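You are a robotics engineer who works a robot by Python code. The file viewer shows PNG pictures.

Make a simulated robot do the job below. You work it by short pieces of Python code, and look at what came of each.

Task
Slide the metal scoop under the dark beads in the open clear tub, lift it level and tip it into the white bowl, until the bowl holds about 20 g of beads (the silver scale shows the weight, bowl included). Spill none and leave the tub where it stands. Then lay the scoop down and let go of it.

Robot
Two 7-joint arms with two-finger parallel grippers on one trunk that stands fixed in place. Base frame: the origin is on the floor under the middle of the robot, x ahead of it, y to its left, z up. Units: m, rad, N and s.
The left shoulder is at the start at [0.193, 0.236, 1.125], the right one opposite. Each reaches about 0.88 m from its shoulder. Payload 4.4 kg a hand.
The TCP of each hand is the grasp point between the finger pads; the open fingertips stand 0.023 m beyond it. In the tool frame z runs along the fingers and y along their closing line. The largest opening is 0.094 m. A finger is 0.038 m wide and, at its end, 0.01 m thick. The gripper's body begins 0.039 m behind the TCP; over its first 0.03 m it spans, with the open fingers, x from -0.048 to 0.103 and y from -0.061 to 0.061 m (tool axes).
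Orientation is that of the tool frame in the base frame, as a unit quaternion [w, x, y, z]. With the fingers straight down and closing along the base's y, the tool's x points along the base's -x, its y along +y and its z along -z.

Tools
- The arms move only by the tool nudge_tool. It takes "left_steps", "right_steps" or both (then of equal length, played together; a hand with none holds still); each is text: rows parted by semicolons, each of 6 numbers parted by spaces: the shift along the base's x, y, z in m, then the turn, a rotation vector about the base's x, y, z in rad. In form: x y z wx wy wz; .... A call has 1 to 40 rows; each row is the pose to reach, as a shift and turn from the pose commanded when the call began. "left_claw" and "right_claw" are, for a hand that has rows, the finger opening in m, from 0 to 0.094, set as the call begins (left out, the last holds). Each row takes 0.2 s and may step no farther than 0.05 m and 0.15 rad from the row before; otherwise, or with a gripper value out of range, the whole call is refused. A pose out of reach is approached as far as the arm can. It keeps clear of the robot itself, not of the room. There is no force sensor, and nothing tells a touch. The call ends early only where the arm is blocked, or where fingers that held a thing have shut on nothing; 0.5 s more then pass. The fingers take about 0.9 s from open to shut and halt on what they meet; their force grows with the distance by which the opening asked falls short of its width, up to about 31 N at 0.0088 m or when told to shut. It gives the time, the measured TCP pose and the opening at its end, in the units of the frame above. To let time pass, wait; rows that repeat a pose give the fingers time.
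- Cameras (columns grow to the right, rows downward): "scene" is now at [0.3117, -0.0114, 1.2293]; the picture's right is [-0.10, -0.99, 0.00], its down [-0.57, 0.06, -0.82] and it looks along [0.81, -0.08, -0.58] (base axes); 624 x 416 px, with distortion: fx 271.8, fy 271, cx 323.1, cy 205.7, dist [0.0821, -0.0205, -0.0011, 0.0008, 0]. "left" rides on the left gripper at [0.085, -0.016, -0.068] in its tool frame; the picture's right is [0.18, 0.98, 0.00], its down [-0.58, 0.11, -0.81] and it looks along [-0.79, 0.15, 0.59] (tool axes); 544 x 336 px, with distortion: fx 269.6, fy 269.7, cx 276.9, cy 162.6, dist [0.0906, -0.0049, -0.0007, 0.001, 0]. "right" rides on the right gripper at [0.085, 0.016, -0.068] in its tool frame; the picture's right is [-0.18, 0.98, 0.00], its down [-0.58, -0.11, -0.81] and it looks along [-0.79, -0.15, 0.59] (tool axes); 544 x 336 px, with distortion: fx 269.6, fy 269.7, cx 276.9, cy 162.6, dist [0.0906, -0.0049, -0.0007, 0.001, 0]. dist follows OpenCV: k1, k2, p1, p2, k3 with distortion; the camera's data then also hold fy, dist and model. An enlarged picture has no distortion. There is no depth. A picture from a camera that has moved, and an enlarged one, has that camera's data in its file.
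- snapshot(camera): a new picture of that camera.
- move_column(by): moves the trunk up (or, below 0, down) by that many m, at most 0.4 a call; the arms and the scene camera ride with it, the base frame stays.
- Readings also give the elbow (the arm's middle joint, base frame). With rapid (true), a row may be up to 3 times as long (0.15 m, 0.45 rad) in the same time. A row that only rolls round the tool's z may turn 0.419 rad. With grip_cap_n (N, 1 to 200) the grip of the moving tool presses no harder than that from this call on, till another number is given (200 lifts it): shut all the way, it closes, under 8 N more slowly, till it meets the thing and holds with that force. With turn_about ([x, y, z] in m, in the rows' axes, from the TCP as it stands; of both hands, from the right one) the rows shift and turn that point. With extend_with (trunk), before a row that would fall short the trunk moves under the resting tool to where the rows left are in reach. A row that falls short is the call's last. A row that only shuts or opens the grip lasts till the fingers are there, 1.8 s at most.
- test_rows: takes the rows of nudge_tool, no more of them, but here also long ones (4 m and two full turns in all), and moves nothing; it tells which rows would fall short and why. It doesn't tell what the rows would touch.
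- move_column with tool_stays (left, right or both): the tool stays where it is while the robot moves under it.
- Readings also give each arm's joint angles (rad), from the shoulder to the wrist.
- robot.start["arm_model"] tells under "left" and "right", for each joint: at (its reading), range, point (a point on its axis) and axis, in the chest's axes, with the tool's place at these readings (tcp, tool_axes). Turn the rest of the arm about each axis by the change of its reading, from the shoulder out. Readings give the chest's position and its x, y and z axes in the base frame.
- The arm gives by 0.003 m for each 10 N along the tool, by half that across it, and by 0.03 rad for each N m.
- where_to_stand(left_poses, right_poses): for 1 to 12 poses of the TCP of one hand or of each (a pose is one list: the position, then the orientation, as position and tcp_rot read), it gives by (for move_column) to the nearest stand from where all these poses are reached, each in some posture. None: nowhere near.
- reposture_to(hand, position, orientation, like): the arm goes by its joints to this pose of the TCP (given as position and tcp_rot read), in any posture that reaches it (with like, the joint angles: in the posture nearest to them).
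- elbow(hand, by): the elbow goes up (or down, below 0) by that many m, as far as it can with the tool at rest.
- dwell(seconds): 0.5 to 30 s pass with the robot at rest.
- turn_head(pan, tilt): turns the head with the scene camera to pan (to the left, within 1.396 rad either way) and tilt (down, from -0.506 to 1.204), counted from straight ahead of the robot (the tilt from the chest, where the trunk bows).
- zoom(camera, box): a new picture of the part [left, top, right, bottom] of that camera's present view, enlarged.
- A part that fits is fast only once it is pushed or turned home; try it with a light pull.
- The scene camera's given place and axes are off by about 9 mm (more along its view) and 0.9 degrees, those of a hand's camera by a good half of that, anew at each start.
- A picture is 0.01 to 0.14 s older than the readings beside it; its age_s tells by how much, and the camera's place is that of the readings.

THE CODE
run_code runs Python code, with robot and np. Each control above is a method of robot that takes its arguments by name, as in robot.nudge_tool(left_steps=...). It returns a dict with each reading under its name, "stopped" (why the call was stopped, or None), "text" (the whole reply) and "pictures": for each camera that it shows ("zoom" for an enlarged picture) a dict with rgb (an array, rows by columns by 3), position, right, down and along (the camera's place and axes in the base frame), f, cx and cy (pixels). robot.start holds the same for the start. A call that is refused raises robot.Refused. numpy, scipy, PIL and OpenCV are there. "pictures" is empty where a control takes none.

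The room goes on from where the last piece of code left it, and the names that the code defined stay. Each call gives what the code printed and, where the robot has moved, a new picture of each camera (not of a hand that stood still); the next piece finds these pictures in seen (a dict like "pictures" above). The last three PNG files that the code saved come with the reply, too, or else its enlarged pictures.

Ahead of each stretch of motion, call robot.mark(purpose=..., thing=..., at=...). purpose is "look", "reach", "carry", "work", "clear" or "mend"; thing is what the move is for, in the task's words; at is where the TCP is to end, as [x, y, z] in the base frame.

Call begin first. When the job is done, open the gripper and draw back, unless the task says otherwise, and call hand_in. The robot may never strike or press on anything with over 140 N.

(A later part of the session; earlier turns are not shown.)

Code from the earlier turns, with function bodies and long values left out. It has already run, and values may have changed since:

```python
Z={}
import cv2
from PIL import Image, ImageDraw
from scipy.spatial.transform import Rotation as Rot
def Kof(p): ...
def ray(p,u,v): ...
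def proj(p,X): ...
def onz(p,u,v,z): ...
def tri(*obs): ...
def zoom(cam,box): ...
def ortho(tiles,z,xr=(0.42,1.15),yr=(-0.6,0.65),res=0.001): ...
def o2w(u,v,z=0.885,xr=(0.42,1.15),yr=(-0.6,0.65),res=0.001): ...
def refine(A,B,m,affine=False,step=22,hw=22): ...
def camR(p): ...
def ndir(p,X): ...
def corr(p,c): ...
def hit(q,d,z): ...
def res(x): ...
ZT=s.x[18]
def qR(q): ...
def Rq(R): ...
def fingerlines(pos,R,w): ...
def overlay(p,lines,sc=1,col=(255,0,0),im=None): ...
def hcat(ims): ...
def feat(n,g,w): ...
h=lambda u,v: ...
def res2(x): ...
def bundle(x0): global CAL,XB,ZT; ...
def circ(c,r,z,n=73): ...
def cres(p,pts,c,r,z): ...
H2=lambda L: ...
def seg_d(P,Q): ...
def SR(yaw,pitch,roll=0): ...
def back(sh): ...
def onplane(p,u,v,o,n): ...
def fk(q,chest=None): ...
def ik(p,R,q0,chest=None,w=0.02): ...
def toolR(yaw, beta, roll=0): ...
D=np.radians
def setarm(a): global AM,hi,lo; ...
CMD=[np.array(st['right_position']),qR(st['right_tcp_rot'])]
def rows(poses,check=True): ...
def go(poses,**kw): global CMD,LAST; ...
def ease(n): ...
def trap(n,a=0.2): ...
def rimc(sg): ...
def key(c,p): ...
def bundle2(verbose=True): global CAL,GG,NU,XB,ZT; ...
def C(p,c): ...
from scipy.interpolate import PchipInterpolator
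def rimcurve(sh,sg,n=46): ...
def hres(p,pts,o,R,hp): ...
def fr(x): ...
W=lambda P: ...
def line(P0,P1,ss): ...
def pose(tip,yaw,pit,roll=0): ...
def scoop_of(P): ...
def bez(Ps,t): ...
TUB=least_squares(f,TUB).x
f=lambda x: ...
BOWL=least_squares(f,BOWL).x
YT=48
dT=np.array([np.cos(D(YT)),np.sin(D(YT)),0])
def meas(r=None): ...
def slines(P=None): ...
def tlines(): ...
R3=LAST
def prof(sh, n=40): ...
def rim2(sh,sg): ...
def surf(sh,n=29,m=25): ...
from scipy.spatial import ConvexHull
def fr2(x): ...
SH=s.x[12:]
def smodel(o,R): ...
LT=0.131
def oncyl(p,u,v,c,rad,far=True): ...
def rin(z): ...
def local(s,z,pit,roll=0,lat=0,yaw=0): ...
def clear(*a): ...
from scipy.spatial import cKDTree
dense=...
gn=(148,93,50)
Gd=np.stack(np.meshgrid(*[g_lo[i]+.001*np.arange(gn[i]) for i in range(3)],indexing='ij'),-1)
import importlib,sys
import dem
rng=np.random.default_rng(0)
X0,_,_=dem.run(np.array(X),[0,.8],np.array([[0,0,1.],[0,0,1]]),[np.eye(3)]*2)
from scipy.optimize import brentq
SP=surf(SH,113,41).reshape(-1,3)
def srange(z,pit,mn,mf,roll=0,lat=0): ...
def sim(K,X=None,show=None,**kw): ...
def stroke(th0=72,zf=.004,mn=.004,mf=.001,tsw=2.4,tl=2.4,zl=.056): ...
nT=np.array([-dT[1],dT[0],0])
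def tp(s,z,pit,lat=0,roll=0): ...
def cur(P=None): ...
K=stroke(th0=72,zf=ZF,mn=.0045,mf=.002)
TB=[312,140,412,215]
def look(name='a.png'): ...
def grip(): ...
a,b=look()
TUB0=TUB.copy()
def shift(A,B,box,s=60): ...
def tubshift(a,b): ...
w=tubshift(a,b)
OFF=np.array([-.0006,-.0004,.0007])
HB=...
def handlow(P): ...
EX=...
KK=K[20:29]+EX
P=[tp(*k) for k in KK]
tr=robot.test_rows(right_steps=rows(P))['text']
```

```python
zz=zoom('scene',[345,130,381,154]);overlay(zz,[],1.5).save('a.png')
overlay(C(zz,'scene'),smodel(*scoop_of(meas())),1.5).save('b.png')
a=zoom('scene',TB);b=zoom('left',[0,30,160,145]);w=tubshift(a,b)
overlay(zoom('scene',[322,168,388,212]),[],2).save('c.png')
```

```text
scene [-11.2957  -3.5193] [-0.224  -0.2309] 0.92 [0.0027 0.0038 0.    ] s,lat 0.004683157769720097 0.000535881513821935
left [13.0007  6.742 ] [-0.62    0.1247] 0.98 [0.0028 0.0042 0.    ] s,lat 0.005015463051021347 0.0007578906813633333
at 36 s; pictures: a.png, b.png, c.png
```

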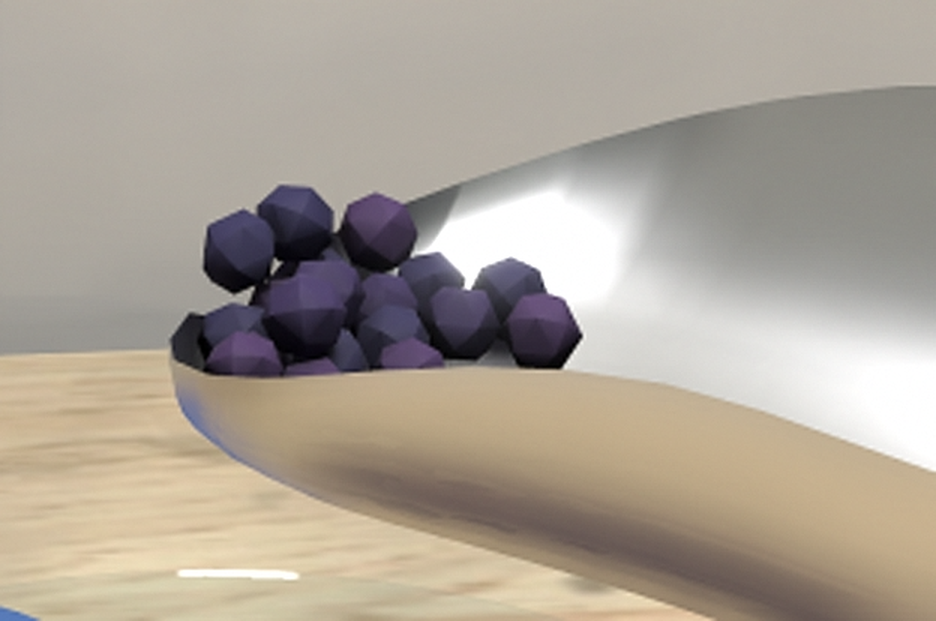

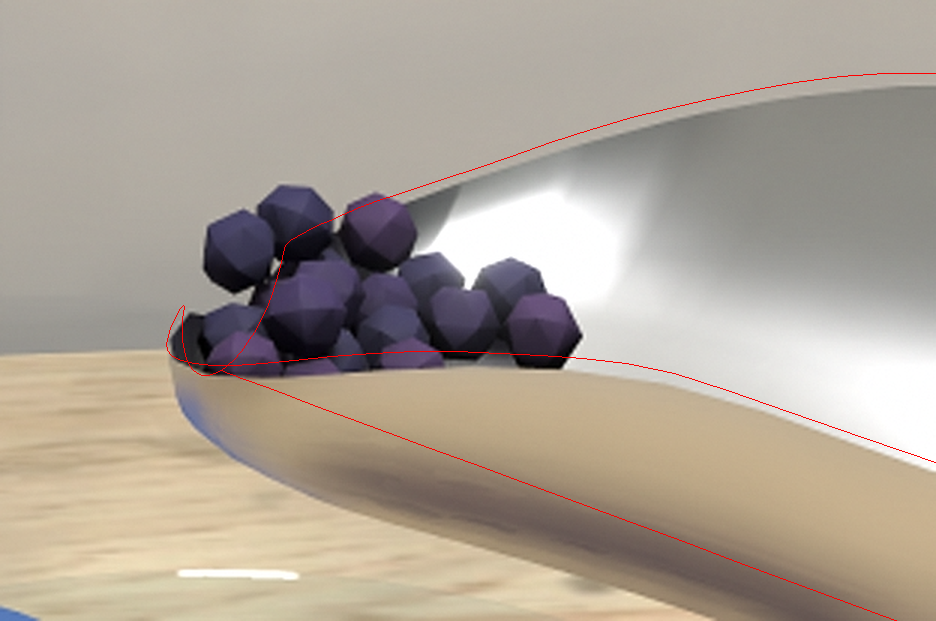

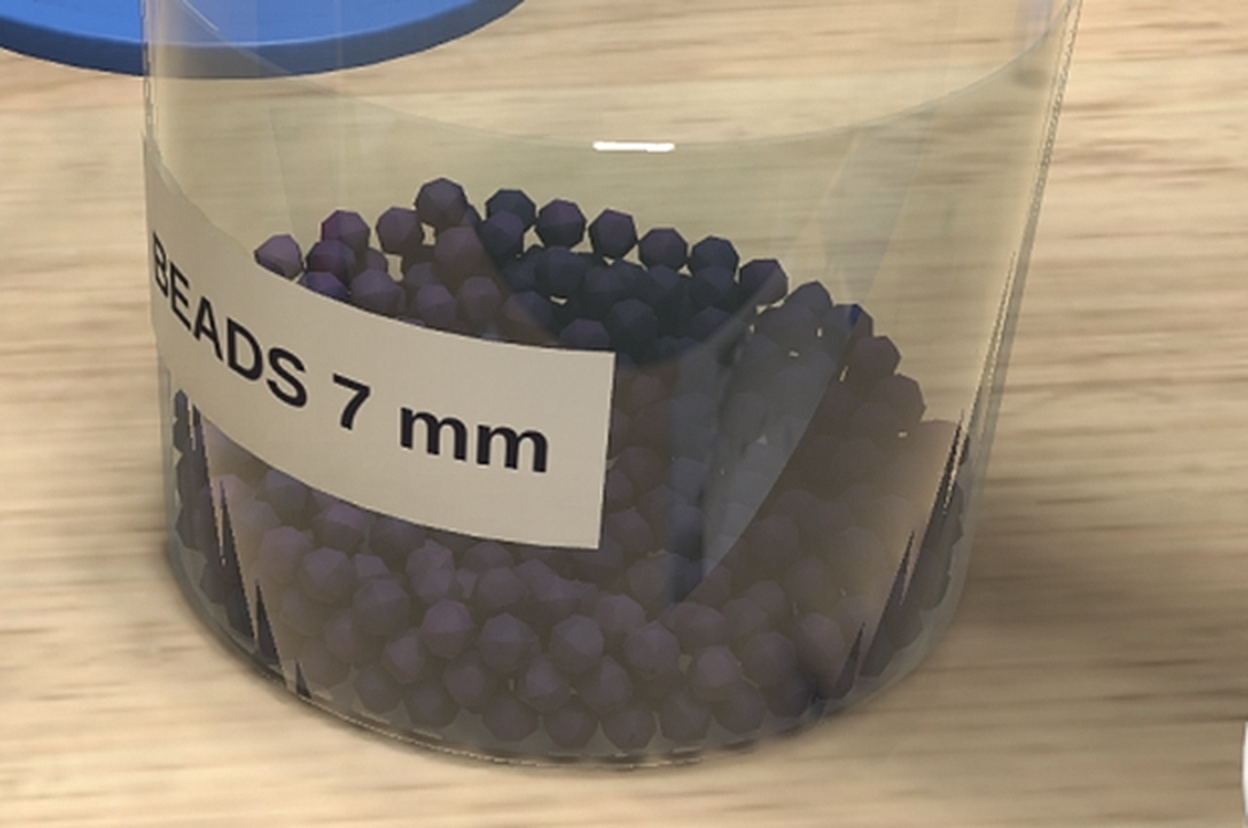

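```python
TUB[:2]=TUB0[:2]+np.mean(w,0)[:2];cT=np.r_[TUB[:2],ZT]
def state():
    o,R=scoop_of((CMD[0]-OFF,CMD[1]));return np.r_[o+R@[LT,0,0],np.degrees(Rot.from_matrix(R).as_euler('ZYX'))]
def sp(x):
    p,R=pose(x[:3],*x[3:]);return p+OFF,R
x0=state();x1=np.r_[cT+[0,0,.185],60,-20,0]
P=[sp(x0+(x1-x0)*e) for e in ease(8)]
print([handlow(p).round(3) for p in P[::2]],P[-1][0])
tr=robot.test_rows(right_steps=rows(P))['text'];print(tr)
if 'every row' in tr:
    robot.mark(purpose='carry',thing='scoop of beads',at=[float(v) for v in P[-1][0]]);r=go(P)
    overlay(zoom('scene',[330,95,430,162]),[],2).save('a.png')
```

```text
[array([ 0.715, -0.265,  1.017]), array([ 0.712, -0.348,  1.016]), array([ 0.731, -0.354,  1.012]), array([ 0.746, -0.355,  1.01 ])] [ 0.7239 -0.284   1.054 ]
8 rows, max step [0.0071 0.0616]
every row is in reach
8 rows, max step [0.0071 0.0616]
t: 37.5
left_position: [0.562, 0.2203, 1.1978]
left_tcp_rot: [0.0, 0.0, 1.0, 0.0]
left_width: 0.094
left_joint angles: [1.904, 1.332, -0.723, 2.018, 2.004, -2.011, 1.269]
left_elbow: [0.4446, 0.5056, 1.1983]
right_position: [0.7242, -0.2829, 1.0534]
right_tcp_rot: [-0.364, 0.713, 0.375, 0.467]
right_width: 0.0219
right_joint angles: [1.459, 1.597, -1.079, 1.772, -0.227, 0.595, -1.223]
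right_elbow: [0.3523, -0.5754, 1.1537]
right joints allow a turn about the tool's z of: [4.887, -2.443]
trunk travel left (down, up): [-0.126, 0.262]
chest position: [0.1454, 0.0, 1.1175]
chest axes: [[0.897, 0.0, -0.442], [0.0, 1.0, 0.0], [0.442, 0.0, 0.897]]
head pan, tilt: [-0.103, 0.616]
err [ 0.0003  0.0011 -0.0006] [-0.0016 -0.0034  0.004 ]
at 38 s; pictures: scene, right, a.png
```

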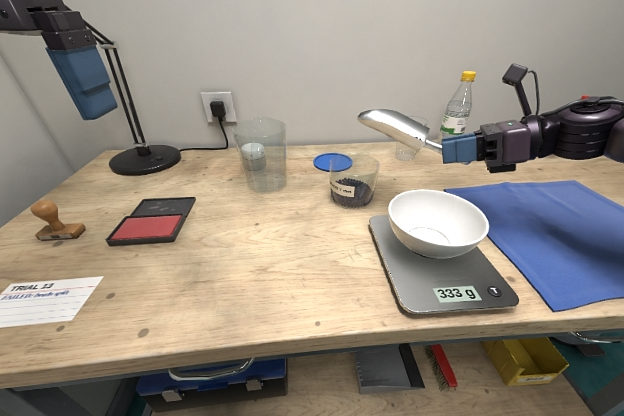

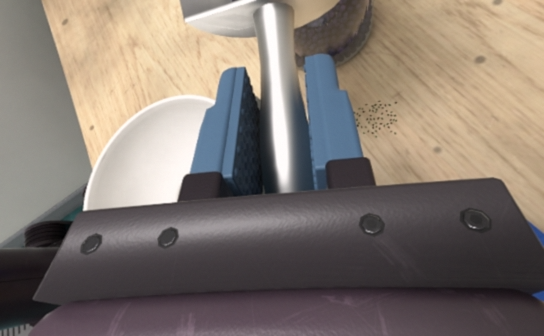

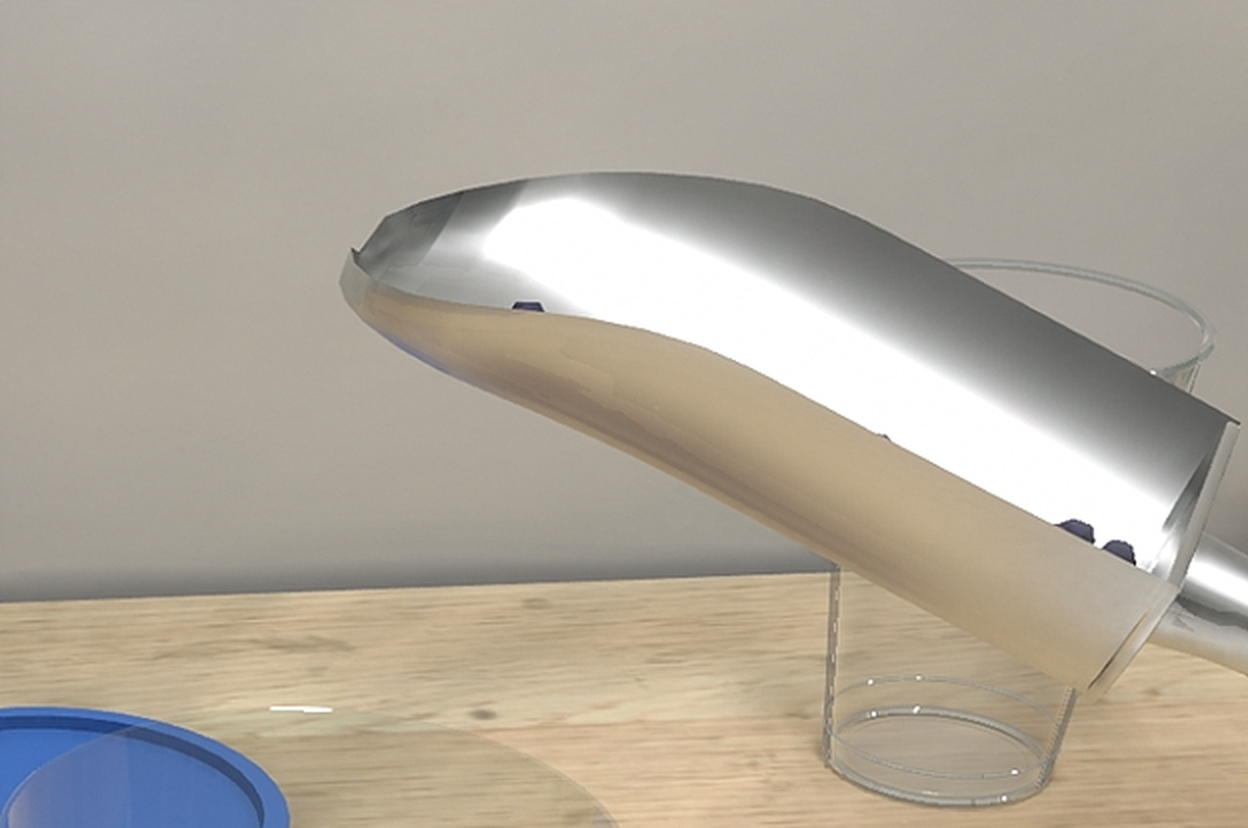

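```python
YB=68;dB=np.array([np.cos(D(YB)),np.sin(D(YB)),0]);cB=np.r_[BOWL[:2],0]
def bstate(pit):
    z=max(BOWL[3]+.010-.070*np.tan(D(pit)),.946);return np.r_[cB+[0,0,z],YB,pit,0]
def bclear(x):
    o,R=scoop_of(pose(x[:3],*x[3:]));X=o+SP@R.T;rho=np.linalg.norm(X[:,:2]-BOWL[:2],axis=1)
    rt=np.linalg.norm(X[:,:2]-TUB[:2],axis=1)
    return round(np.hypot(rho-.073,X[:,2]-BOWL[3]).min(),4),round(np.hypot(rt-.054,X[:,2]-TUB[3]).min(),4)
def tobowl(x0,pend,n=14):
    x1=bstate(6);xa=x0+(x1-x0)*[.4,.4,.5,.4,.6,0];xb=x1+[.01,.005,.02,0,-8,0]
    t=np.arange(1,n+1)/n;e=t*t*(2.55-1.55*t)
    return [bez([x0,xa,xb,x1],k) for k in e]+[bstate(p) for p in pend]
XS=tobowl(state(),[8.5,11,13.5,16,18,19.5,20])
for x in XS: print(x,bclear(x),handlow(sp(x))[2].round(3))
P=[sp(x) for x in XS]
def lookb():
    overlay(zoom('scene',[375,165,525,265]),[],2).save('a.png');overlay(zoom('scene',[425,275,495,312]),[],1).save('b.png')
tr=robot.test_rows(right_steps=rows(P))['text'];print(tr)
if 'every row' in tr:
    robot.mark(purpose='work',thing='tip beads into the white bowl',at=[float(v) for v in P[-1][0]]);r=go(P);lookb()
```

```text
[  0.8126  -0.1231   1.0841  60.1202 -19.4237   0.    ] (np.float64(0.0683), np.float64(0.0727)) 1.011
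[  0.8046  -0.1273   1.0791  60.4664 -17.8634   0.    ] (np.float64(0.0634), np.float64(0.0724)) 1.012
[  0.7919  -0.134    1.0715  61.0207 -15.6247   0.    ] (np.float64(0.0568), np.float64(0.0713)) 1.014
[  0.7752  -0.1428   1.0623  61.7608 -13.0259   0.    ] (np.float64(0.0501), np.float64(0.0687)) 1.015
[  0.7551  -0.1534   1.0521  62.6502 -10.34     0.    ] (np.float64(0.0442), np.float64(0.0645)) 1.017
[ 0.7331 -0.165   1.0416 63.6349 -7.7599  0.    ] (np.float64(0.0391), np.float64(0.0651)) 1.017
[ 0.7105 -0.1769  1.0313 64.646  -5.3875  0.    ] (np.float64(0.0345), np.float64(0.076)) 1.015
[ 0.6889 -0.1883  1.0217 65.6074 -3.2447  0.    ] (np.float64(0.0303), np.float64(0.0922)) 1.013
[ 0.6696 -0.1984  1.0131 66.4484 -1.3007  0.    ] (np.float64(0.0258), np.float64(0.1089)) 1.01
[ 0.654  -0.2067  1.0055 67.1151  0.4919  0.    ] (np.float64(0.0214), np.float64(0.1237)) 1.008
[ 0.6424 -0.2127  0.9992 67.5816  2.1621  0.    ] (np.float64(0.0174), np.float64(0.1349)) 1.007
[ 0.6349 -0.2167  0.994  67.8553  3.6936  0.    ] (np.float64(0.0141), np.float64(0.1421)) 1.007
[ 0.6308 -0.2188  0.9902 67.9747  5.0136  0.    ] (np.float64(0.0117), np.float64(0.146)) 1.007
[ 0.6291 -0.2197  0.9876 68.      6.      0.    ] (np.float64(0.0103), np.float64(0.1475)) 1.007
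[ 0.6291 -0.2197  0.9845 68.      8.5     0.    ] (np.float64(0.0104), np.float64(0.1469)) 1.012
[ 0.6291 -0.2197  0.9813 68.     11.      0.    ] (np.float64(0.0104), np.float64(0.1462)) 1.017
[ 0.6291 -0.2197  0.9781 68.     13.5     0.    ] (np.float64(0.0105), np.float64(0.1456)) 1.021
[ 0.6291 -0.2197  0.9749 68.     16.      0.    ] (np.float64(0.0104), np.float64(0.1451)) 1.025
[ 0.6291 -0.2197  0.9722 68.     18.      0.    ] (np.float64(0.0104), np.float64(0.1447)) 1.029
[ 0.6291 -0.2197  0.9701 68.     19.5     0.    ] (np.float64(0.0104), np.float64(0.1443)) 1.031
[ 0.6291 -0.2197  0.9694 68.     20.      0.    ] (np.float64(0.0104), np.float64(0.1442)) 1.032
21 rows, max step [0.0234 0.0494]
every row is in reach
21 rows, max step [0.0234 0.0494]
t: 42.7
left_position: [0.5616, 0.2204, 1.198]
left_tcp_rot: [0.0, 0.0, 1.0, 0.0]
left_width: 0.094
left_joint angles: [1.904, 1.332, -0.723, 2.018, 2.004, -2.011, 1.269]
left_elbow: [0.4446, 0.5056, 1.1983]
right_position: [0.5688, -0.3714, 1.0654]
right_tcp_rot: [-0.209, 0.826, 0.485, 0.194]
right_width: 0.0219
right_joint angles: [1.368, 1.995, -0.918, 2.046, -0.766, 1.077, -0.737]
right_elbow: [0.2352, -0.5892, 1.2409]
right joints allow a turn about the tool's z of: [3.665, -2.269]
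trunk travel left (down, up): [-0.126, 0.262]
chest position: [0.1451, 0.0, 1.1176]
chest axes: [[0.8972, 0.0, -0.4416], [0.0, 1.0, 0.0], [0.4416, 0.0, 0.8972]]
head pan, tilt: [-0.103, 0.616]
err [-0.0006  0.001   0.0009] [ 0.0033 -0.003   0.0006]
at 43 s; pictures: scene, right, a.png, b.png
```

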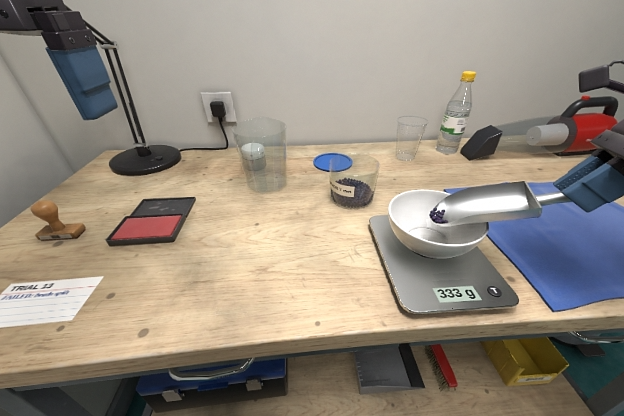

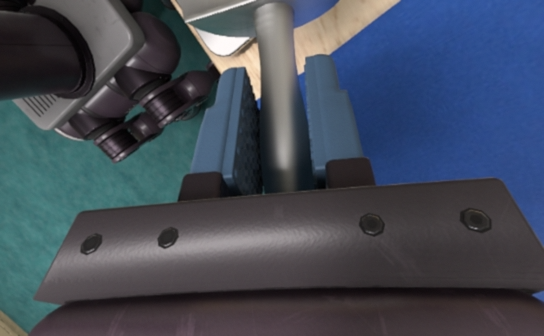

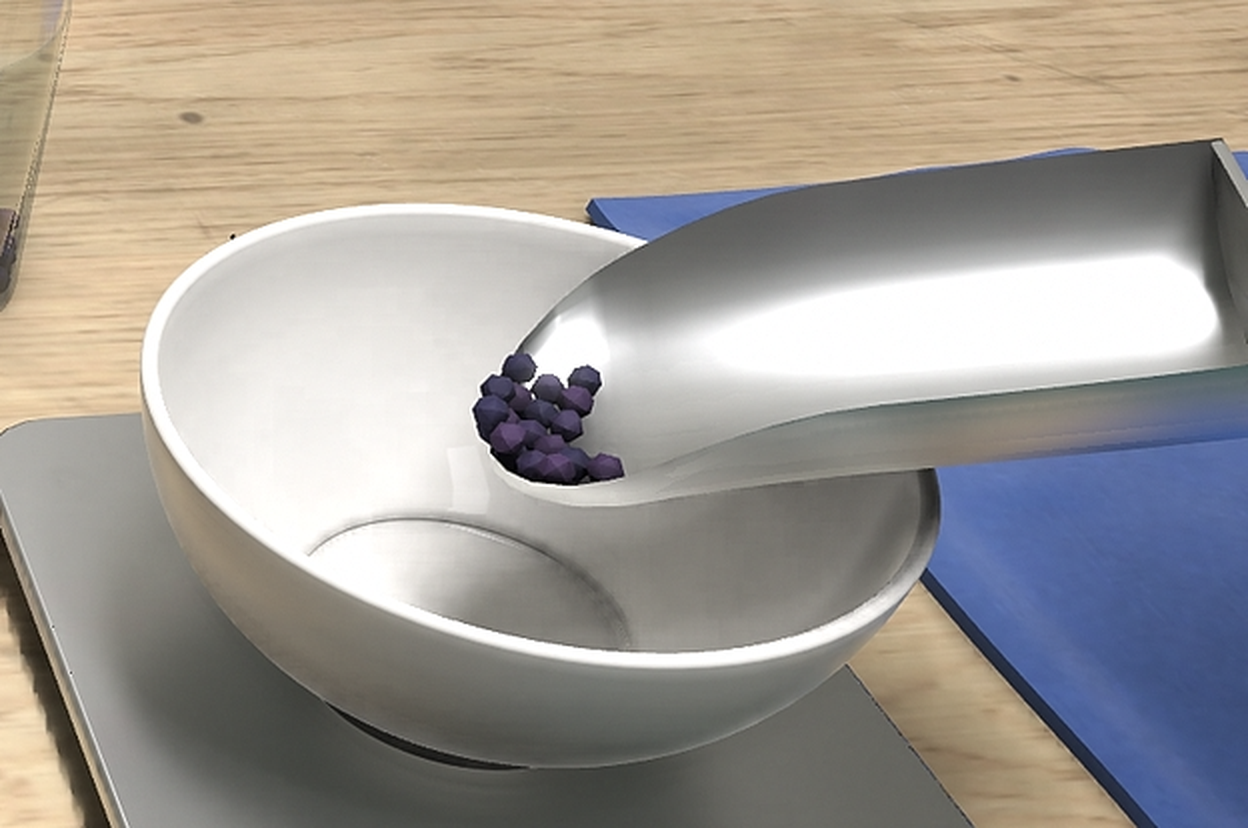

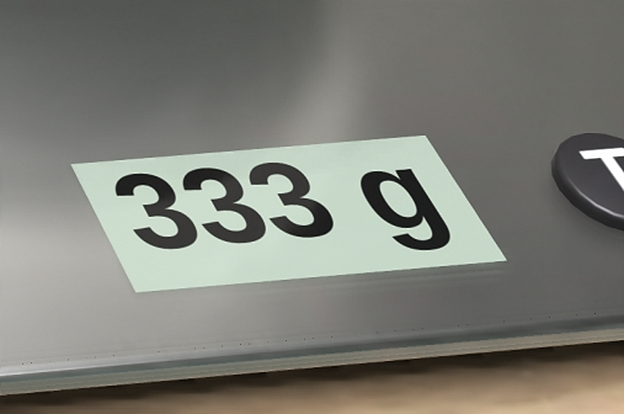

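```python
print(robot.test_rows(right_steps=rows([sp(bstate(p)) for p in range(25,96,5)]))['text'])
P=[sp(bstate(20+38*e)) for e in trap(11,.25)]
robot.mark(purpose='work',thing='tip beads into the white bowl',at=[float(v) for v in P[-1][0]]);r=go(P);lookb()
```

```text
15 rows, max step [0.8456 0.0873]
right hand would fall short: row 15 (row 15: joint 1, 6 at its end (1 is at the shoulder); short by 0.714 m and 0.07 rad; no clear posture reaches the last pose from here; with extend_with the robot looks for a place from which the rows are in reach)
11 rows, max step [0.0152 0.0804]
t: 45.6
left_position: [0.5618, 0.2203, 1.1978]
left_tcp_rot: [0.0, 0.0, 1.0, 0.0]
left_width: 0.094
left_joint angles: [1.906, 1.332, -0.723, 2.018, 2.004, -2.012, 1.271]
left_elbow: [0.4446, 0.5056, 1.1983]
right_position: [0.6045, -0.2874, 1.1208]
right_tcp_rot: [-0.007, 0.869, 0.491, -0.064]
right_width: 0.0219
right_joint angles: [1.864, 1.471, -0.99, 1.943, -1.218, 1.897, -0.047]
right_elbow: [0.4049, -0.5361, 1.1977]
right joints allow a turn about the tool's z of: [3.142, -2.967]
trunk travel left (down, up): [-0.126, 0.262]
chest position: [0.1452, 0.0, 1.1183]
chest axes: [[0.8964, 0.0001, -0.4433], [-0.0001, 1.0, 0.0001], [0.4433, 0.0, 0.8964]]
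head pan, tilt: [-0.103, 0.616]
err [ 0.0003 -0.001  -0.0008] [ 0.0025 -0.0024 -0.0009]
at 46 s; pictures: scene, right, a.png, b.png
```

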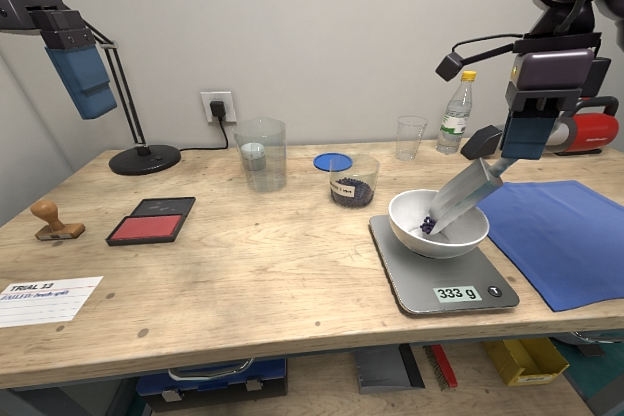

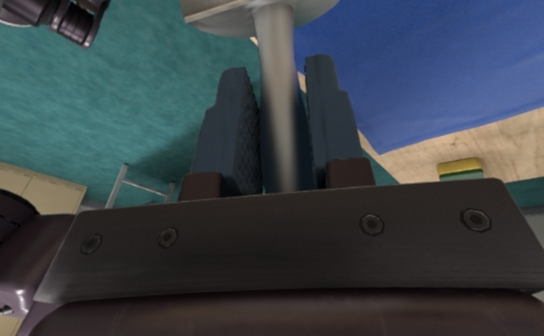

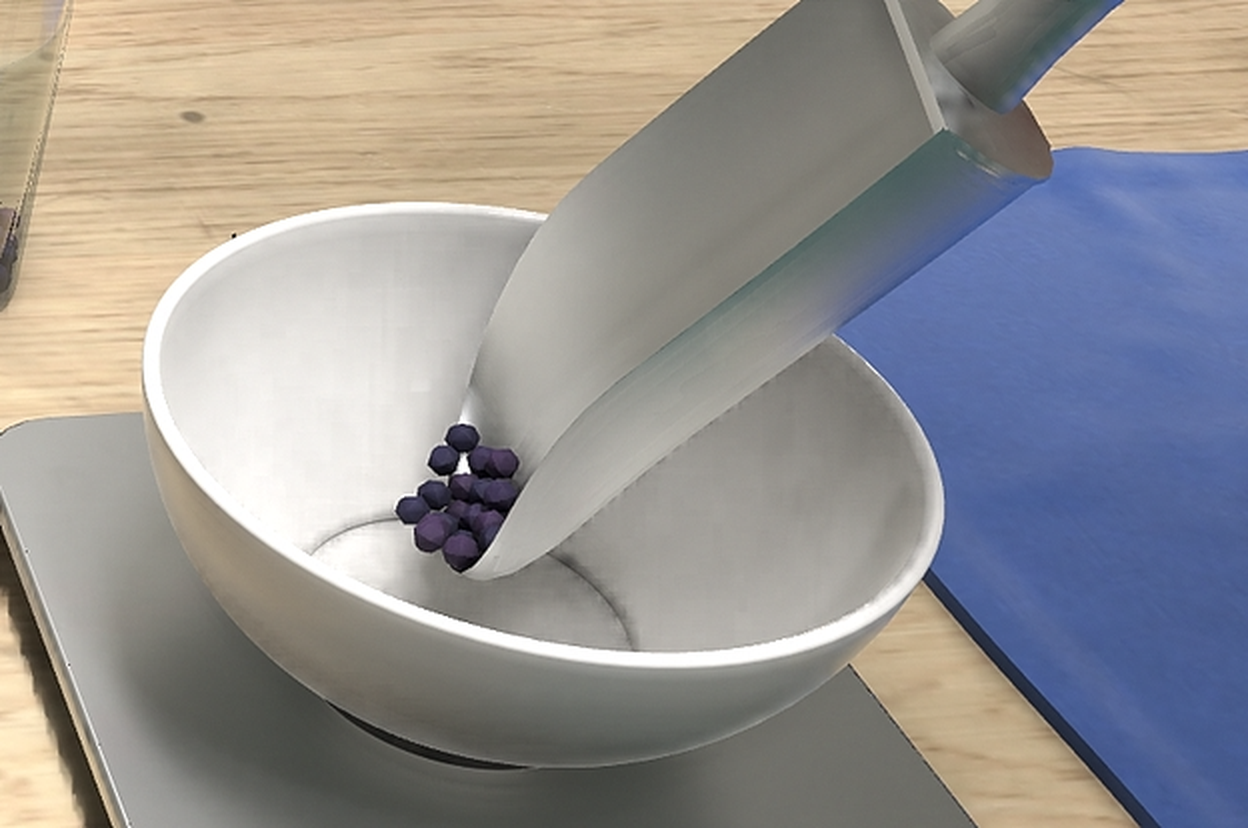

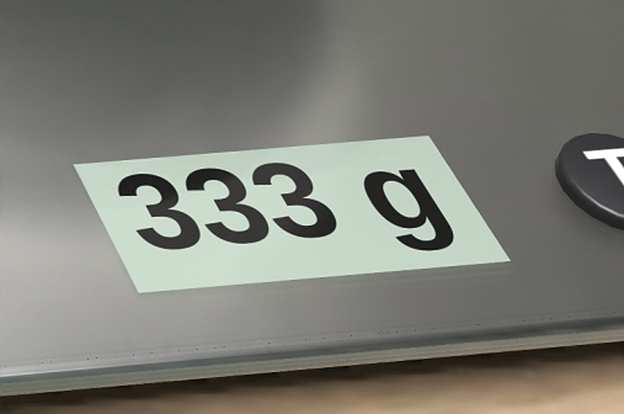

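```python
def bstate(pit,roll=0):
    z=max(BOWL[3]+.010-.070*np.tan(D(min(pit,60))),.946);return np.r_[cB+[0,0,z],YB,pit,roll]
print(robot.test_rows(right_steps=rows([sp(bstate(p)) for p in range(61,120,3)]))['text'])
for sg in(1,-1): print(robot.test_rows(right_steps=rows([sp(bstate(58,sg*p)) for p in range(6,140,6)]))['text'])
P=[sp(bstate(58+27*e)) for e in trap(9,.25)]
tr=robot.test_rows(right_steps=rows(P))['text'];print(tr)
if 'every row' in tr:
    robot.mark(purpose='work',thing='tip beads into the white bowl',at=[float(v) for v in P[-1][0]]);r=go(P);lookb()
```

```text
20 rows, max step [0.0099 0.0524]
every row is in reach
23 rows, max step [0.0034 0.1047]
every row is in reach
23 rows, max step [0.0034 0.1047]
every row is in reach
9 rows, max step [0.0132 0.0698]
every row is in reach
9 rows, max step [0.0132 0.0698]
t: 48.1
left_position: [0.562, 0.2203, 1.1979]
left_tcp_rot: [0.0, 0.0, 1.0, 0.0]
left_width: 0.094
left_joint angles: [1.909, 1.332, -0.721, 2.019, 2.005, -2.014, 1.272]
left_elbow: [0.4466, 0.5047, 1.1985]
right_position: [0.6357, -0.2049, 1.1335]
right_tcp_rot: [0.14, 0.841, 0.462, -0.244]
right_width: 0.0219
right_joint angles: [2.45, 1.112, -1.747, 1.719, -1.115, 2.009, 0.019]
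right_elbow: [0.4788, -0.4119, 1.3045]
right joints allow a turn about the tool's z of: [3.316, -2.967]
trunk travel left (down, up): [-0.126, 0.262]
chest position: [0.1457, -0.0001, 1.1179]
chest axes: [[0.8957, 0.0001, -0.4446], [0.0, 1.0, 0.0002], [0.4446, -0.0001, 0.8957]]
head pan, tilt: [-0.103, 0.616]
err [-0.0011  0.0007 -0.0011] [-0.0004 -0.0053 -0.001 ]
at 49 s; pictures: scene, right, a.png, b.png
```

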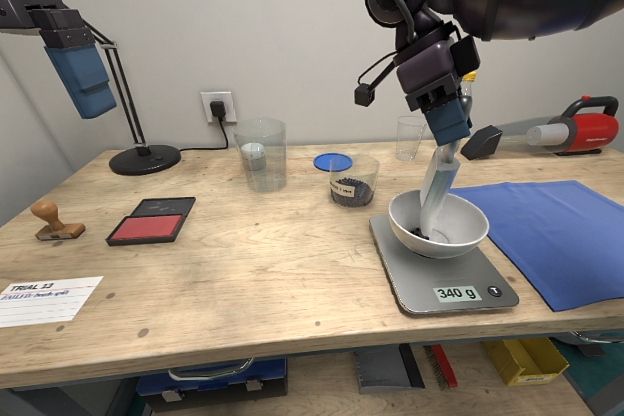

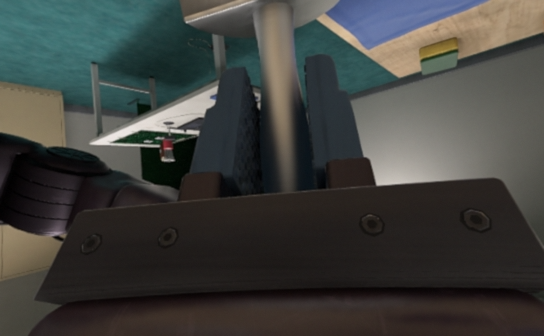

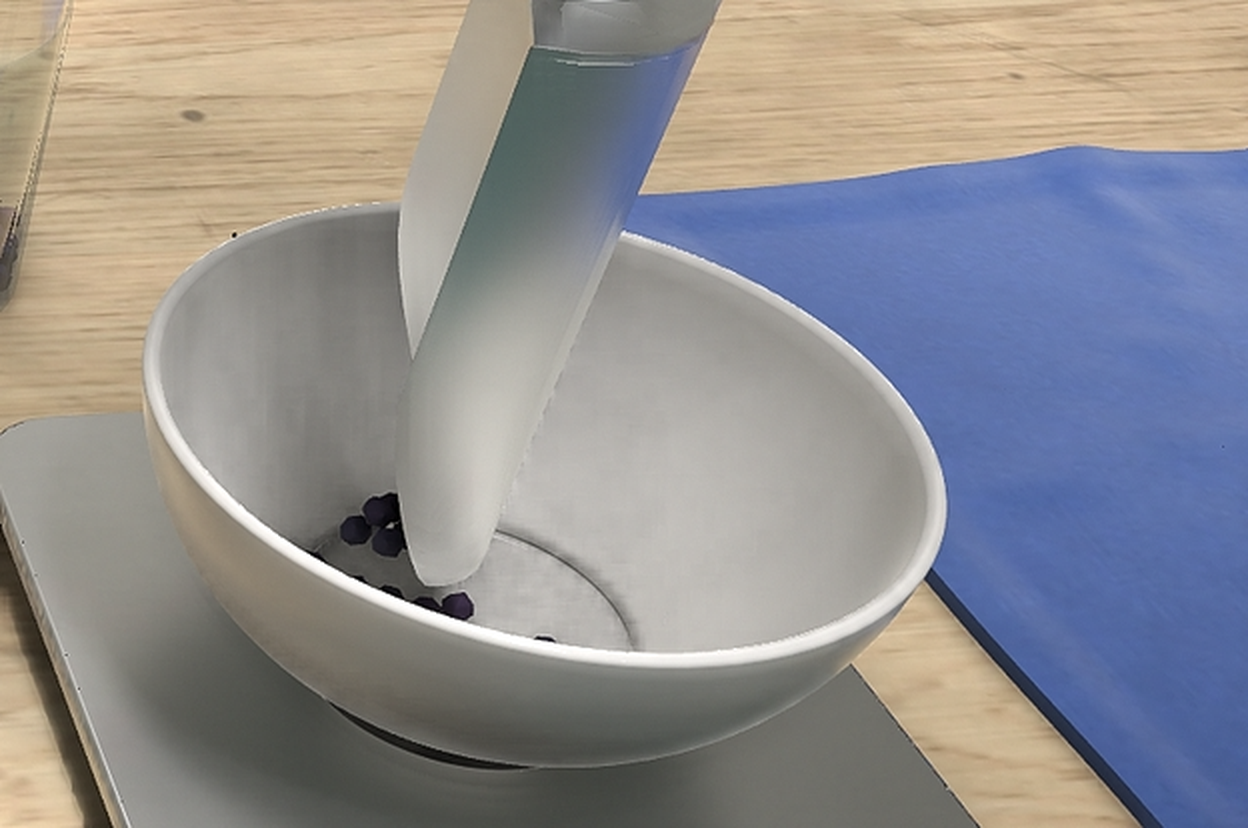

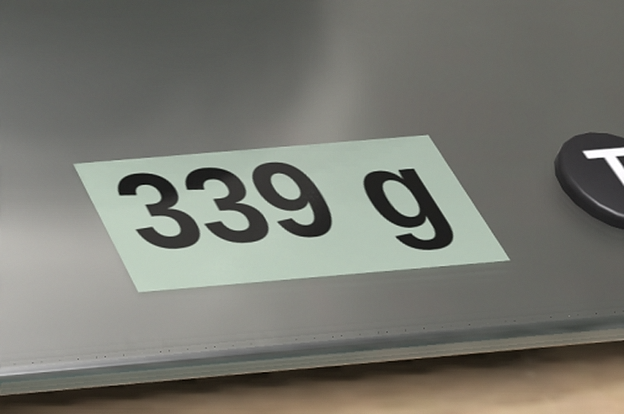

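```python
overlay(zoom('scene',[425,275,495,312]),[],1).save('b.png')
# nose closed: bottom line curls up over the last 7 mm
def surf2(n,m):
    Kp=prof(SH,n);ph=np.linspace(-np.pi/2,np.pi/2,m);b0=.0055*np.clip((Kp[:,0]-.121)/.01,0,1)**2.5
    return np.stack([Kp[:,0,None]+0*ph,Kp[:,1,None]*np.sin(ph),b0[:,None]+(Kp[:,2]-b0)[:,None]*(1-np.cos(ph))],-1)
dense=np.vstack([surf2(400,240).reshape(-1,3),dense[400*240:]])
dd,ii=cKDTree(dense).query(Gd.reshape(-1,3),distance_upper_bound=.007);ii[~np.isfinite(dd)]=0
NP_=dense[ii].reshape(*gn,3);NP_[~np.isfinite(dd).reshape(gn)]=1;np.save('np.npy',NP_.astype(np.float32));importlib.reload(dem)
def ev(K,X=None,**kw):
    PP=[local(*k) for k in K]
    Xf,out,Ft=dem.run(X0 if X is None else X,np.arange(len(K))*.2,np.array([p[0] for p in PP]),[p[1] for p in PP],**kw)
    print('  n',(Xf[:,2]>.06).sum(),'ratio',(Ft[:24,0]/(.2-Ft[:24,2])).round(2));return Xf
K1=K[:29]+EX[:5]
for kw in(dict(mu=.3,mr=.5),dict(mu=.15,mr=.5),dict(mu=.25,mr=.1)):
    print(kw);Xf=ev(K1,**kw)
```

```text
Traceback (most recent call last):
  File "code37", line 9, in <module>
    NP_=dense[ii].reshape(*gn,3);NP_[~np.isfinite(dd).reshape(gn)]=1;np.save('np.npy',NP_.astype(np.float32));importlib.reload(dem)
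                                                                                                              ~~~~~~~~~~~~~~~~^^^^^
ImportError: module dem not in sys.modules
at 50 s; pictures: b.png
```

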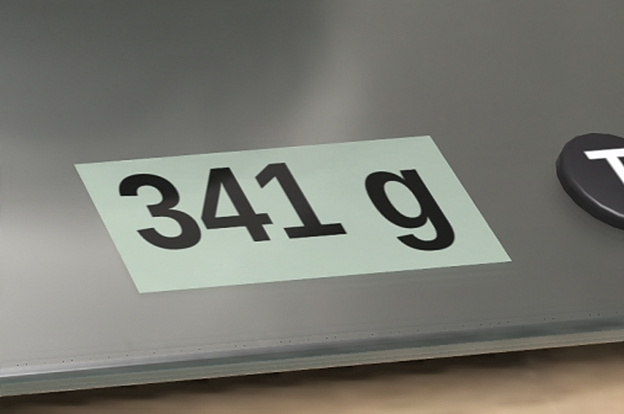

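```python
dem.NP_=NP_
def ev(K,X=None,**kw):
    PP=[local(*k) for k in K]
    Xf,out,Ft=dem.run(X0 if X is None else X,np.arange(len(K))*.2,np.array([p[0] for p in PP]),[p[1] for p in PP],**kw)
    print('  n',(Xf[:,2]>.06).sum(),'ratio',' '.join('%.2f'%v for v in (Ft[:24,0]/(.2-Ft[:24,2]))));return Xf
K1=K[:29]+EX[:5]
for kw in(dict(mu=.3,mr=.5),dict(mu=.15,mr=.5),dict(mu=.25,mr=.1)):
    print(kw);Xf=ev(K1,**kw)
overlay(zoom('scene',[425,275,495,312]),[],1).save('b.png')
```

```text
{'mu': 0.3, 'mr': 0.5}
  n 71 ratio 0.00 -0.01 0.02 -0.00 0.15 0.23 0.19 0.23 0.29 0.34 0.24 0.26 0.33 0.32 0.39 0.56 0.52 0.44 0.39 0.32 0.27 0.22 0.19 0.17
{'mu': 0.15, 'mr': 0.5}
  n 55 ratio -0.00 -0.00 -0.00 -0.02 0.09 0.15 0.18 0.16 0.16 0.19 0.13 0.18 0.19 0.19 0.19 0.26 0.19 0.17 0.17 0.17 0.14 0.12 0.11 0.09
{'mu': 0.25, 'mr': 0.1}
  n 66 ratio 0.00 -0.01 0.01 -0.03 0.10 0.19 0.21 0.23 0.22 0.29 0.20 0.25 0.23 0.25 0.36 0.48 0.27 0.22 0.21 0.18 0.15 0.14 0.13 0.11
at 50 s; pictures: b.png
```

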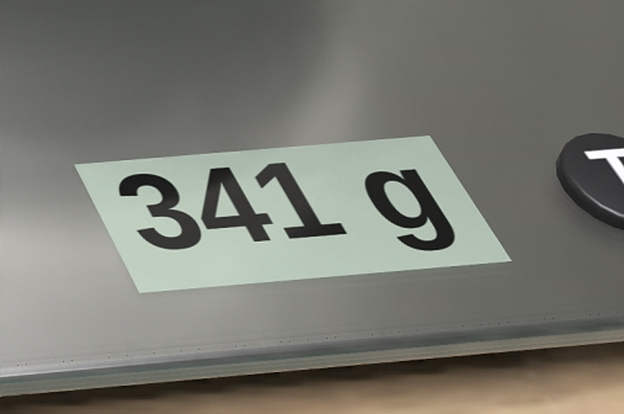

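```python
SP=surf2(113,41).reshape(-1,3)
Xk=Xf[Xf[:,2]<.06];add=[]
while len(add)<45:
    p=np.r_[rng.uniform(.025,.044),rng.uniform(-.035,.035),rng.uniform(.032,.06)]
    if np.hypot(*p[:2])<.045 and np.linalg.norm(np.vstack([Xk]+add)-p,axis=1).min()>.007: add.append(p)
X1,_,_=dem.run(np.vstack([Xk]+add),[0,.8],np.array([[0,0,1.],[0,0,1]]),[np.eye(3)]*2,mu=.25,mr=.1)
def stroke2(th0=78,zf=.003,mn=.004,mf=.003,n=17,rc=.012,s_in=None):
    def thnear(s_,z): return brentq(lambda t:srange(z,t,mn,mf)[0]-s_,3,89)
    def sfar(z):
        th=brentq(lambda t:np.subtract(*srange(z,t,mn,mf)),3,80);return srange(z,th,mn,mf)[1]
    s0=srange(zf,th0,mn,mf)[0];K=[(s0-(z-zf)/np.tan(D(th0)),z,th0) for z in np.linspace(.028,zf,5)]
    A=np.array([sfar(zf)-rc,zf]);B=np.array([sfar(zf),zf]);Cc=np.array([sfar(zf+rc),zf+rc])
    path=np.array([[s0,zf]]+[bez([A,B,Cc],t) for t in np.linspace(0,1,9)]+[[sfar(z),z] for z in np.linspace(zf+rc,.056,6)[1:]])
    L=np.r_[0,np.cumsum(np.linalg.norm(np.diff(path,axis=0),axis=1))]
    for l in np.linspace(0,L[-1],n+1)[1:]:
        s_,z=np.interp(l,L,path[:,0]),np.interp(l,L,path[:,1]);K.append((s_,z,thnear(s_,z)))
    return K
kw=dict(mu=.2,mr=.1)
print('as before');ev(K1,X1,**kw)
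for o in(dict(),dict(rc=.02),dict(mf=.006),dict(mf=.009),dict(mf=.001,rc=.02),dict(n=10),dict(th0=70),dict(zf=.006)):
    print(o);ev(stroke2(**o)+EX[:5],X1,**kw)
print([clear(0,.003,p)[2] for p in(78,60,45)])
```

```text
as before
  n 39 ratio 0.00 -0.00 -0.01 -0.04 0.05 0.10 0.16 0.17 0.20 0.12 0.15 0.16 0.18 0.21 0.30 0.33 0.19 0.12 0.10 0.09 0.09 0.08 0.07 0.06
{}
  n 82 ratio 0.00 0.00 -0.03 -0.10 0.06 0.20 0.27 0.30 0.27 0.39 0.45 0.41 0.32 0.24 0.17 0.21 0.08 0.08 0.03 0.03 0.02 0.01 -0.13 1.33
{'rc': 0.02}
  n 34 ratio 0.00 0.00 -0.03 -0.10 0.06 0.20 0.28 0.29 0.28 0.39 0.42 0.28 0.24 0.10 0.11 0.14 0.05 0.04 0.04 0.03 0.02 0.01 -0.00 0.00
{'mf': 0.006}
  n 29 ratio 0.00 0.00 -0.03 -0.10 0.05 0.19 0.28 0.30 0.27 0.30 0.32 0.32 0.26 0.10 0.08 0.01 -0.00 0.00 0.00 -0.00 -0.00 0.00 0.00 -0.00
{'mf': 0.009}
  n 15 ratio 0.00 0.00 -0.03 -0.10 0.05 0.18 0.27 0.28 0.32 0.35 0.36 0.21 0.09 0.03 0.01 0.01 0.00 0.00 -0.00 -0.00 0.00 -0.00 -0.00 0.00
{'mf': 0.001, 'rc': 0.02}
  n 44 ratio 0.00 0.00 -0.03 -0.10 0.06 0.20 0.27 0.31 0.28 0.38 0.41 0.32 0.29 0.17 0.15 0.14 0.11 0.09 0.07 0.05 0.03 0.01 -0.00 0.00
{'n': 10}
  n 46 ratio 0.00 0.00 -0.03 -0.10 0.10 0.27 0.38 0.41 0.34 0.18 0.12 0.08 0.06 0.04 0.01 -0.00 -0.00 -0.00
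{'th0': 70}
  n 31 ratio 0.00 -0.00 -0.01 -0.05 0.03 0.18 0.25 0.28 0.30 0.26 0.37 0.17 0.18 0.11 0.11 0.05 0.05 0.04 0.04 0.03 0.02 0.01 -0.00 0.00
{'zf': 0.006}
  n 21 ratio 0.00 0.00 -0.02 -0.10 0.07 0.09 0.06 0.05 0.09 0.06 0.15 0.16 0.23 0.14 0.06 0.07 0.04 0.02 0.02 0.02 0.02 0.00 -0.00 0.00
[np.float64(0.004233915894476553), np.float64(0.005774090207545671), np.float64(0.006640332380972502)]
at 50 s; pictures: none, as the robot has not moved
```

```python
def hullov(p,o,R,pts,im,sc,col):
    uv=proj(p,o+pts@R.T);hv=ConvexHull(uv).vertices;ImageDraw.Draw(im).line([tuple((x+.5)*sc-.5) for x in uv[np.r_[hv,hv[0]]]],fill=col);return im
SPo=surf(SH,113,41).reshape(-1,3);ims=[]
zb=zoom('scene',[400,205,454,241])
for p,P_ in[(C(Z['s_ab2'],'scene'),meas(R3)),(C(zb,'scene'),meas())]:
    im=overlay(p,[],1);o,R=scoop_of(P_);hullov(p,o,R,SP,im,1,'red');hullov(p,o,R,SPo,im,1,'green');ims.append(im)
ims[0]=ims[0].crop((190,170,400,310)).resize((630,420),Image.LANCZOS)
hcat(ims).save('a.png')
overlay(zoom('scene',[322,168,388,212]),[],2).save('c.png')
```

```text
at 50 s; pictures: a.png, c.png
```

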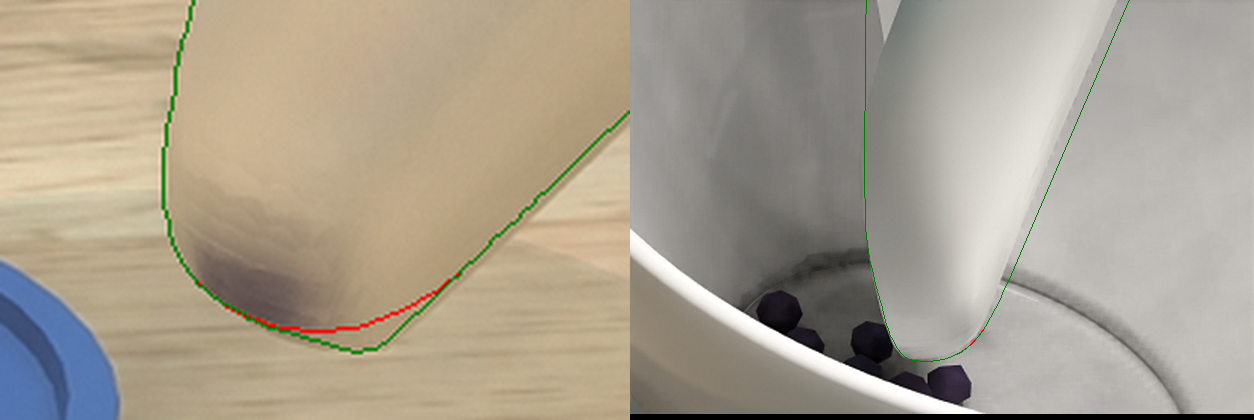

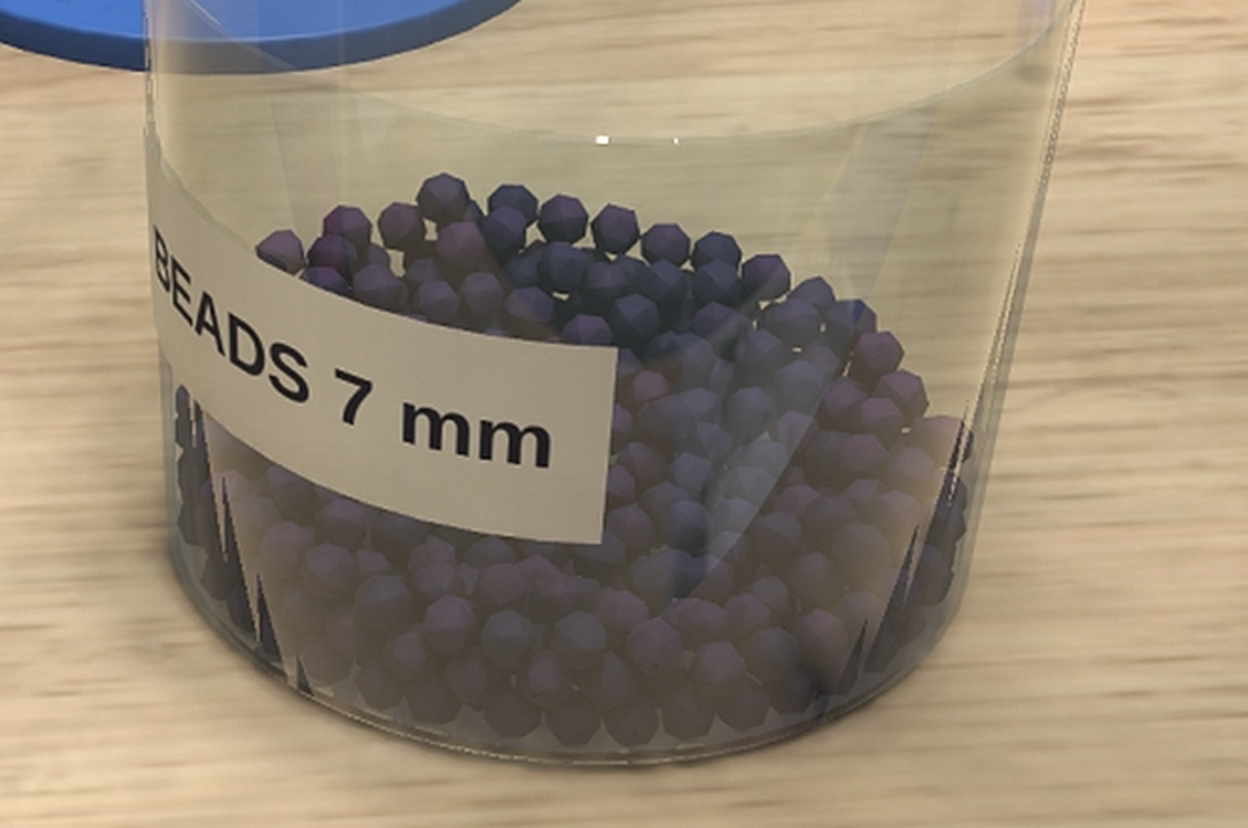

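```python
SP=(SP+2*SPo)/3
K2=stroke2(th0=77,zf=.0025,mn=.004,mf=.0025,n=19,rc=.010)
K2=[(s_,z+.0007*np.clip((p-50)/27,0,1),p) for s_,z,p in K2]
def ts(s_,z,pit): return np.r_[cT+s_*dT+[0,0,z],YT,pit,0]
from scipy.interpolate import CubicSpline
def totub(x0,K,nend):
    way=[x0,np.r_[cB+[.008,.004,.995],YB-2,x0[4]-16,0],np.r_[(cB+cT)[:2]/2,1.022,58,60,0],ts(-.014,.102,62),ts(-.020,.064,70),ts(*K[0]),ts(*K[1])]
    tt=[0,4,8,13,17,21,22];f=PchipInterpolator([-1]+tt,[way[0]]+way)
    return [f(t) for t in range(1,22)]+[ts(*k) for k in K[1:nend]]
def state():
    o,R=scoop_of((CMD[0]-OFF,CMD[1]));yaw=np.arctan2(-R[0,1],R[1,1]);R2=SR(yaw,0).T@R
    return np.r_[o+R@[LT,0,0],np.degrees([yaw,np.arctan2(-R2[2,0],R2[0,0]),0])]
XS=totub(state(),K2,8)
for x in XS: print(x,bclear(x),clear((x[:3]-cT)@dT,x[2]-ZT,x[4],0,(x[:3]-cT)@nT) if np.linalg.norm(x[:2]-cT[:2])<.05 else '')
P=[sp(x) for x in XS]
tr=robot.test_rows(right_steps=rows(P))['text'];print(tr)
```

```text
[ 0.6296 -0.2194  0.952  67.8375 83.04    0.    ] (np.float64(0.0303), np.float64(0.1147)) 
[ 0.6312 -0.2186  0.9661 67.4    78.44    0.    ] (np.float64(0.0336), np.float64(0.1183)) 
[ 0.6338 -0.2173  0.9824 66.7625 73.12    0.    ] (np.float64(0.0387), np.float64(0.1221)) 
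[ 0.6371 -0.2157  0.995  66.     69.      0.    ] (np.float64(0.0438), np.float64(0.1235)) 
[ 0.6489 -0.2093  1.0041 64.675  65.9737  0.    ] (np.float64(0.0414), np.float64(0.115)) 
[ 0.6721 -0.1968  1.0129 62.6    63.06    0.    ] (np.float64(0.0344), np.float64(0.0956)) 
[ 0.699  -0.1825  1.0194 60.225  60.8663  0.    ] (np.float64(0.0362), np.float64(0.0732)) 
[ 0.7223 -0.1706  1.022  58.     60.      0.    ] (np.float64(0.05), np.float64(0.0551)) 
[ 0.743  -0.1607  1.0209 55.68   60.0986  0.    ] (np.float64(0.0647), np.float64(0.0405)) 
[ 0.7653 -0.1504  1.0179 53.04   60.3759  0.    ] (np.float64(0.0831), np.float64(0.03)) 
[ 0.7856 -0.1412  1.0136 50.56   60.8038  0.    ] (np.float64(0.1007), np.float64(0.0321)) [1.     1.     0.1137]
[ 0.8004 -0.1345  1.0085 48.72   61.3545  0.    ] (np.float64(0.1134), np.float64(0.038)) [1.     1.     0.1085]
[ 0.8061 -0.132   1.003  48.     62.      0.    ] (np.float64(0.1171), np.float64(0.0379)) [1.     1.     0.1029]
[ 0.8057 -0.1324  0.9956 48.     63.2845  0.    ] (np.float64(0.1143), np.float64(0.0329)) [1.     1.     0.0956]
[ 0.8048 -0.1334  0.9858 48.     65.4084  0.    ] (np.float64(0.1107), np.float64(0.0268)) [0.0356 1.     0.0857]
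[ 0.8035 -0.1349  0.975  48.     67.8282  0.    ] (np.float64(0.107), np.float64(0.0213)) [0.0232 1.     0.0748]
[ 0.802  -0.1365  0.965  48.     70.      0.    ] (np.float64(0.1037), np.float64(0.0181)) [0.0177 1.     0.0647]
[ 0.7997 -0.1391  0.9556 48.     72.1437  0.    ] (np.float64(0.0997), np.float64(0.0159)) [0.0152 1.     0.0553]
[ 0.7963 -0.1429  0.9463 48.     74.4333  0.    ] (np.float64(0.0949), np.float64(0.0127)) [0.0121 1.     0.046 ]
[ 0.7932 -0.1463  0.9375 48.     76.2562  0.    ] (np.float64(0.0907), np.float64(0.008)) [0.0075 1.     0.0371]
[ 0.7919 -0.1477  0.9297 48.     77.      0.    ] (np.float64(0.0881), np.float64(0.005)) [0.0043 1.     0.0292]
[ 0.7929 -0.1466  0.9233 48.     77.      0.    ] (np.float64(0.0881), np.float64(0.005)) [0.0045 1.     0.0229]
[ 0.7939 -0.1456  0.9169 48.     77.      0.    ] (np.float64(0.0881), np.float64(0.005)) [0.0045 1.     0.0165]
[ 0.7948 -0.1445  0.9105 48.     77.      0.    ] (np.float64(0.0882), np.float64(0.005)) [0.0045 1.     0.0101]
[ 0.7958 -0.1434  0.9042 48.     77.      0.    ] (np.float64(0.0882), np.float64(0.0051)) [0.0044 1.     0.0037]
[ 0.7999 -0.1389  0.9041 48.     73.083   0.    ] (np.float64(0.0869), np.float64(0.0047)) [0.004  1.     0.0037]
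[ 0.8039 -0.1344  0.904  48.     69.5412  0.    ] (np.float64(0.0858), np.float64(0.0048)) [0.004  1.     0.0037]
[ 0.8079 -0.13    0.9039 48.     66.101   0.    ] (np.float64(0.0843), np.float64(0.0047)) [0.004  1.     0.0038]
28 rows, max step [0.0241 0.0935]
every row is in reach
at 50 s; pictures: scene
```

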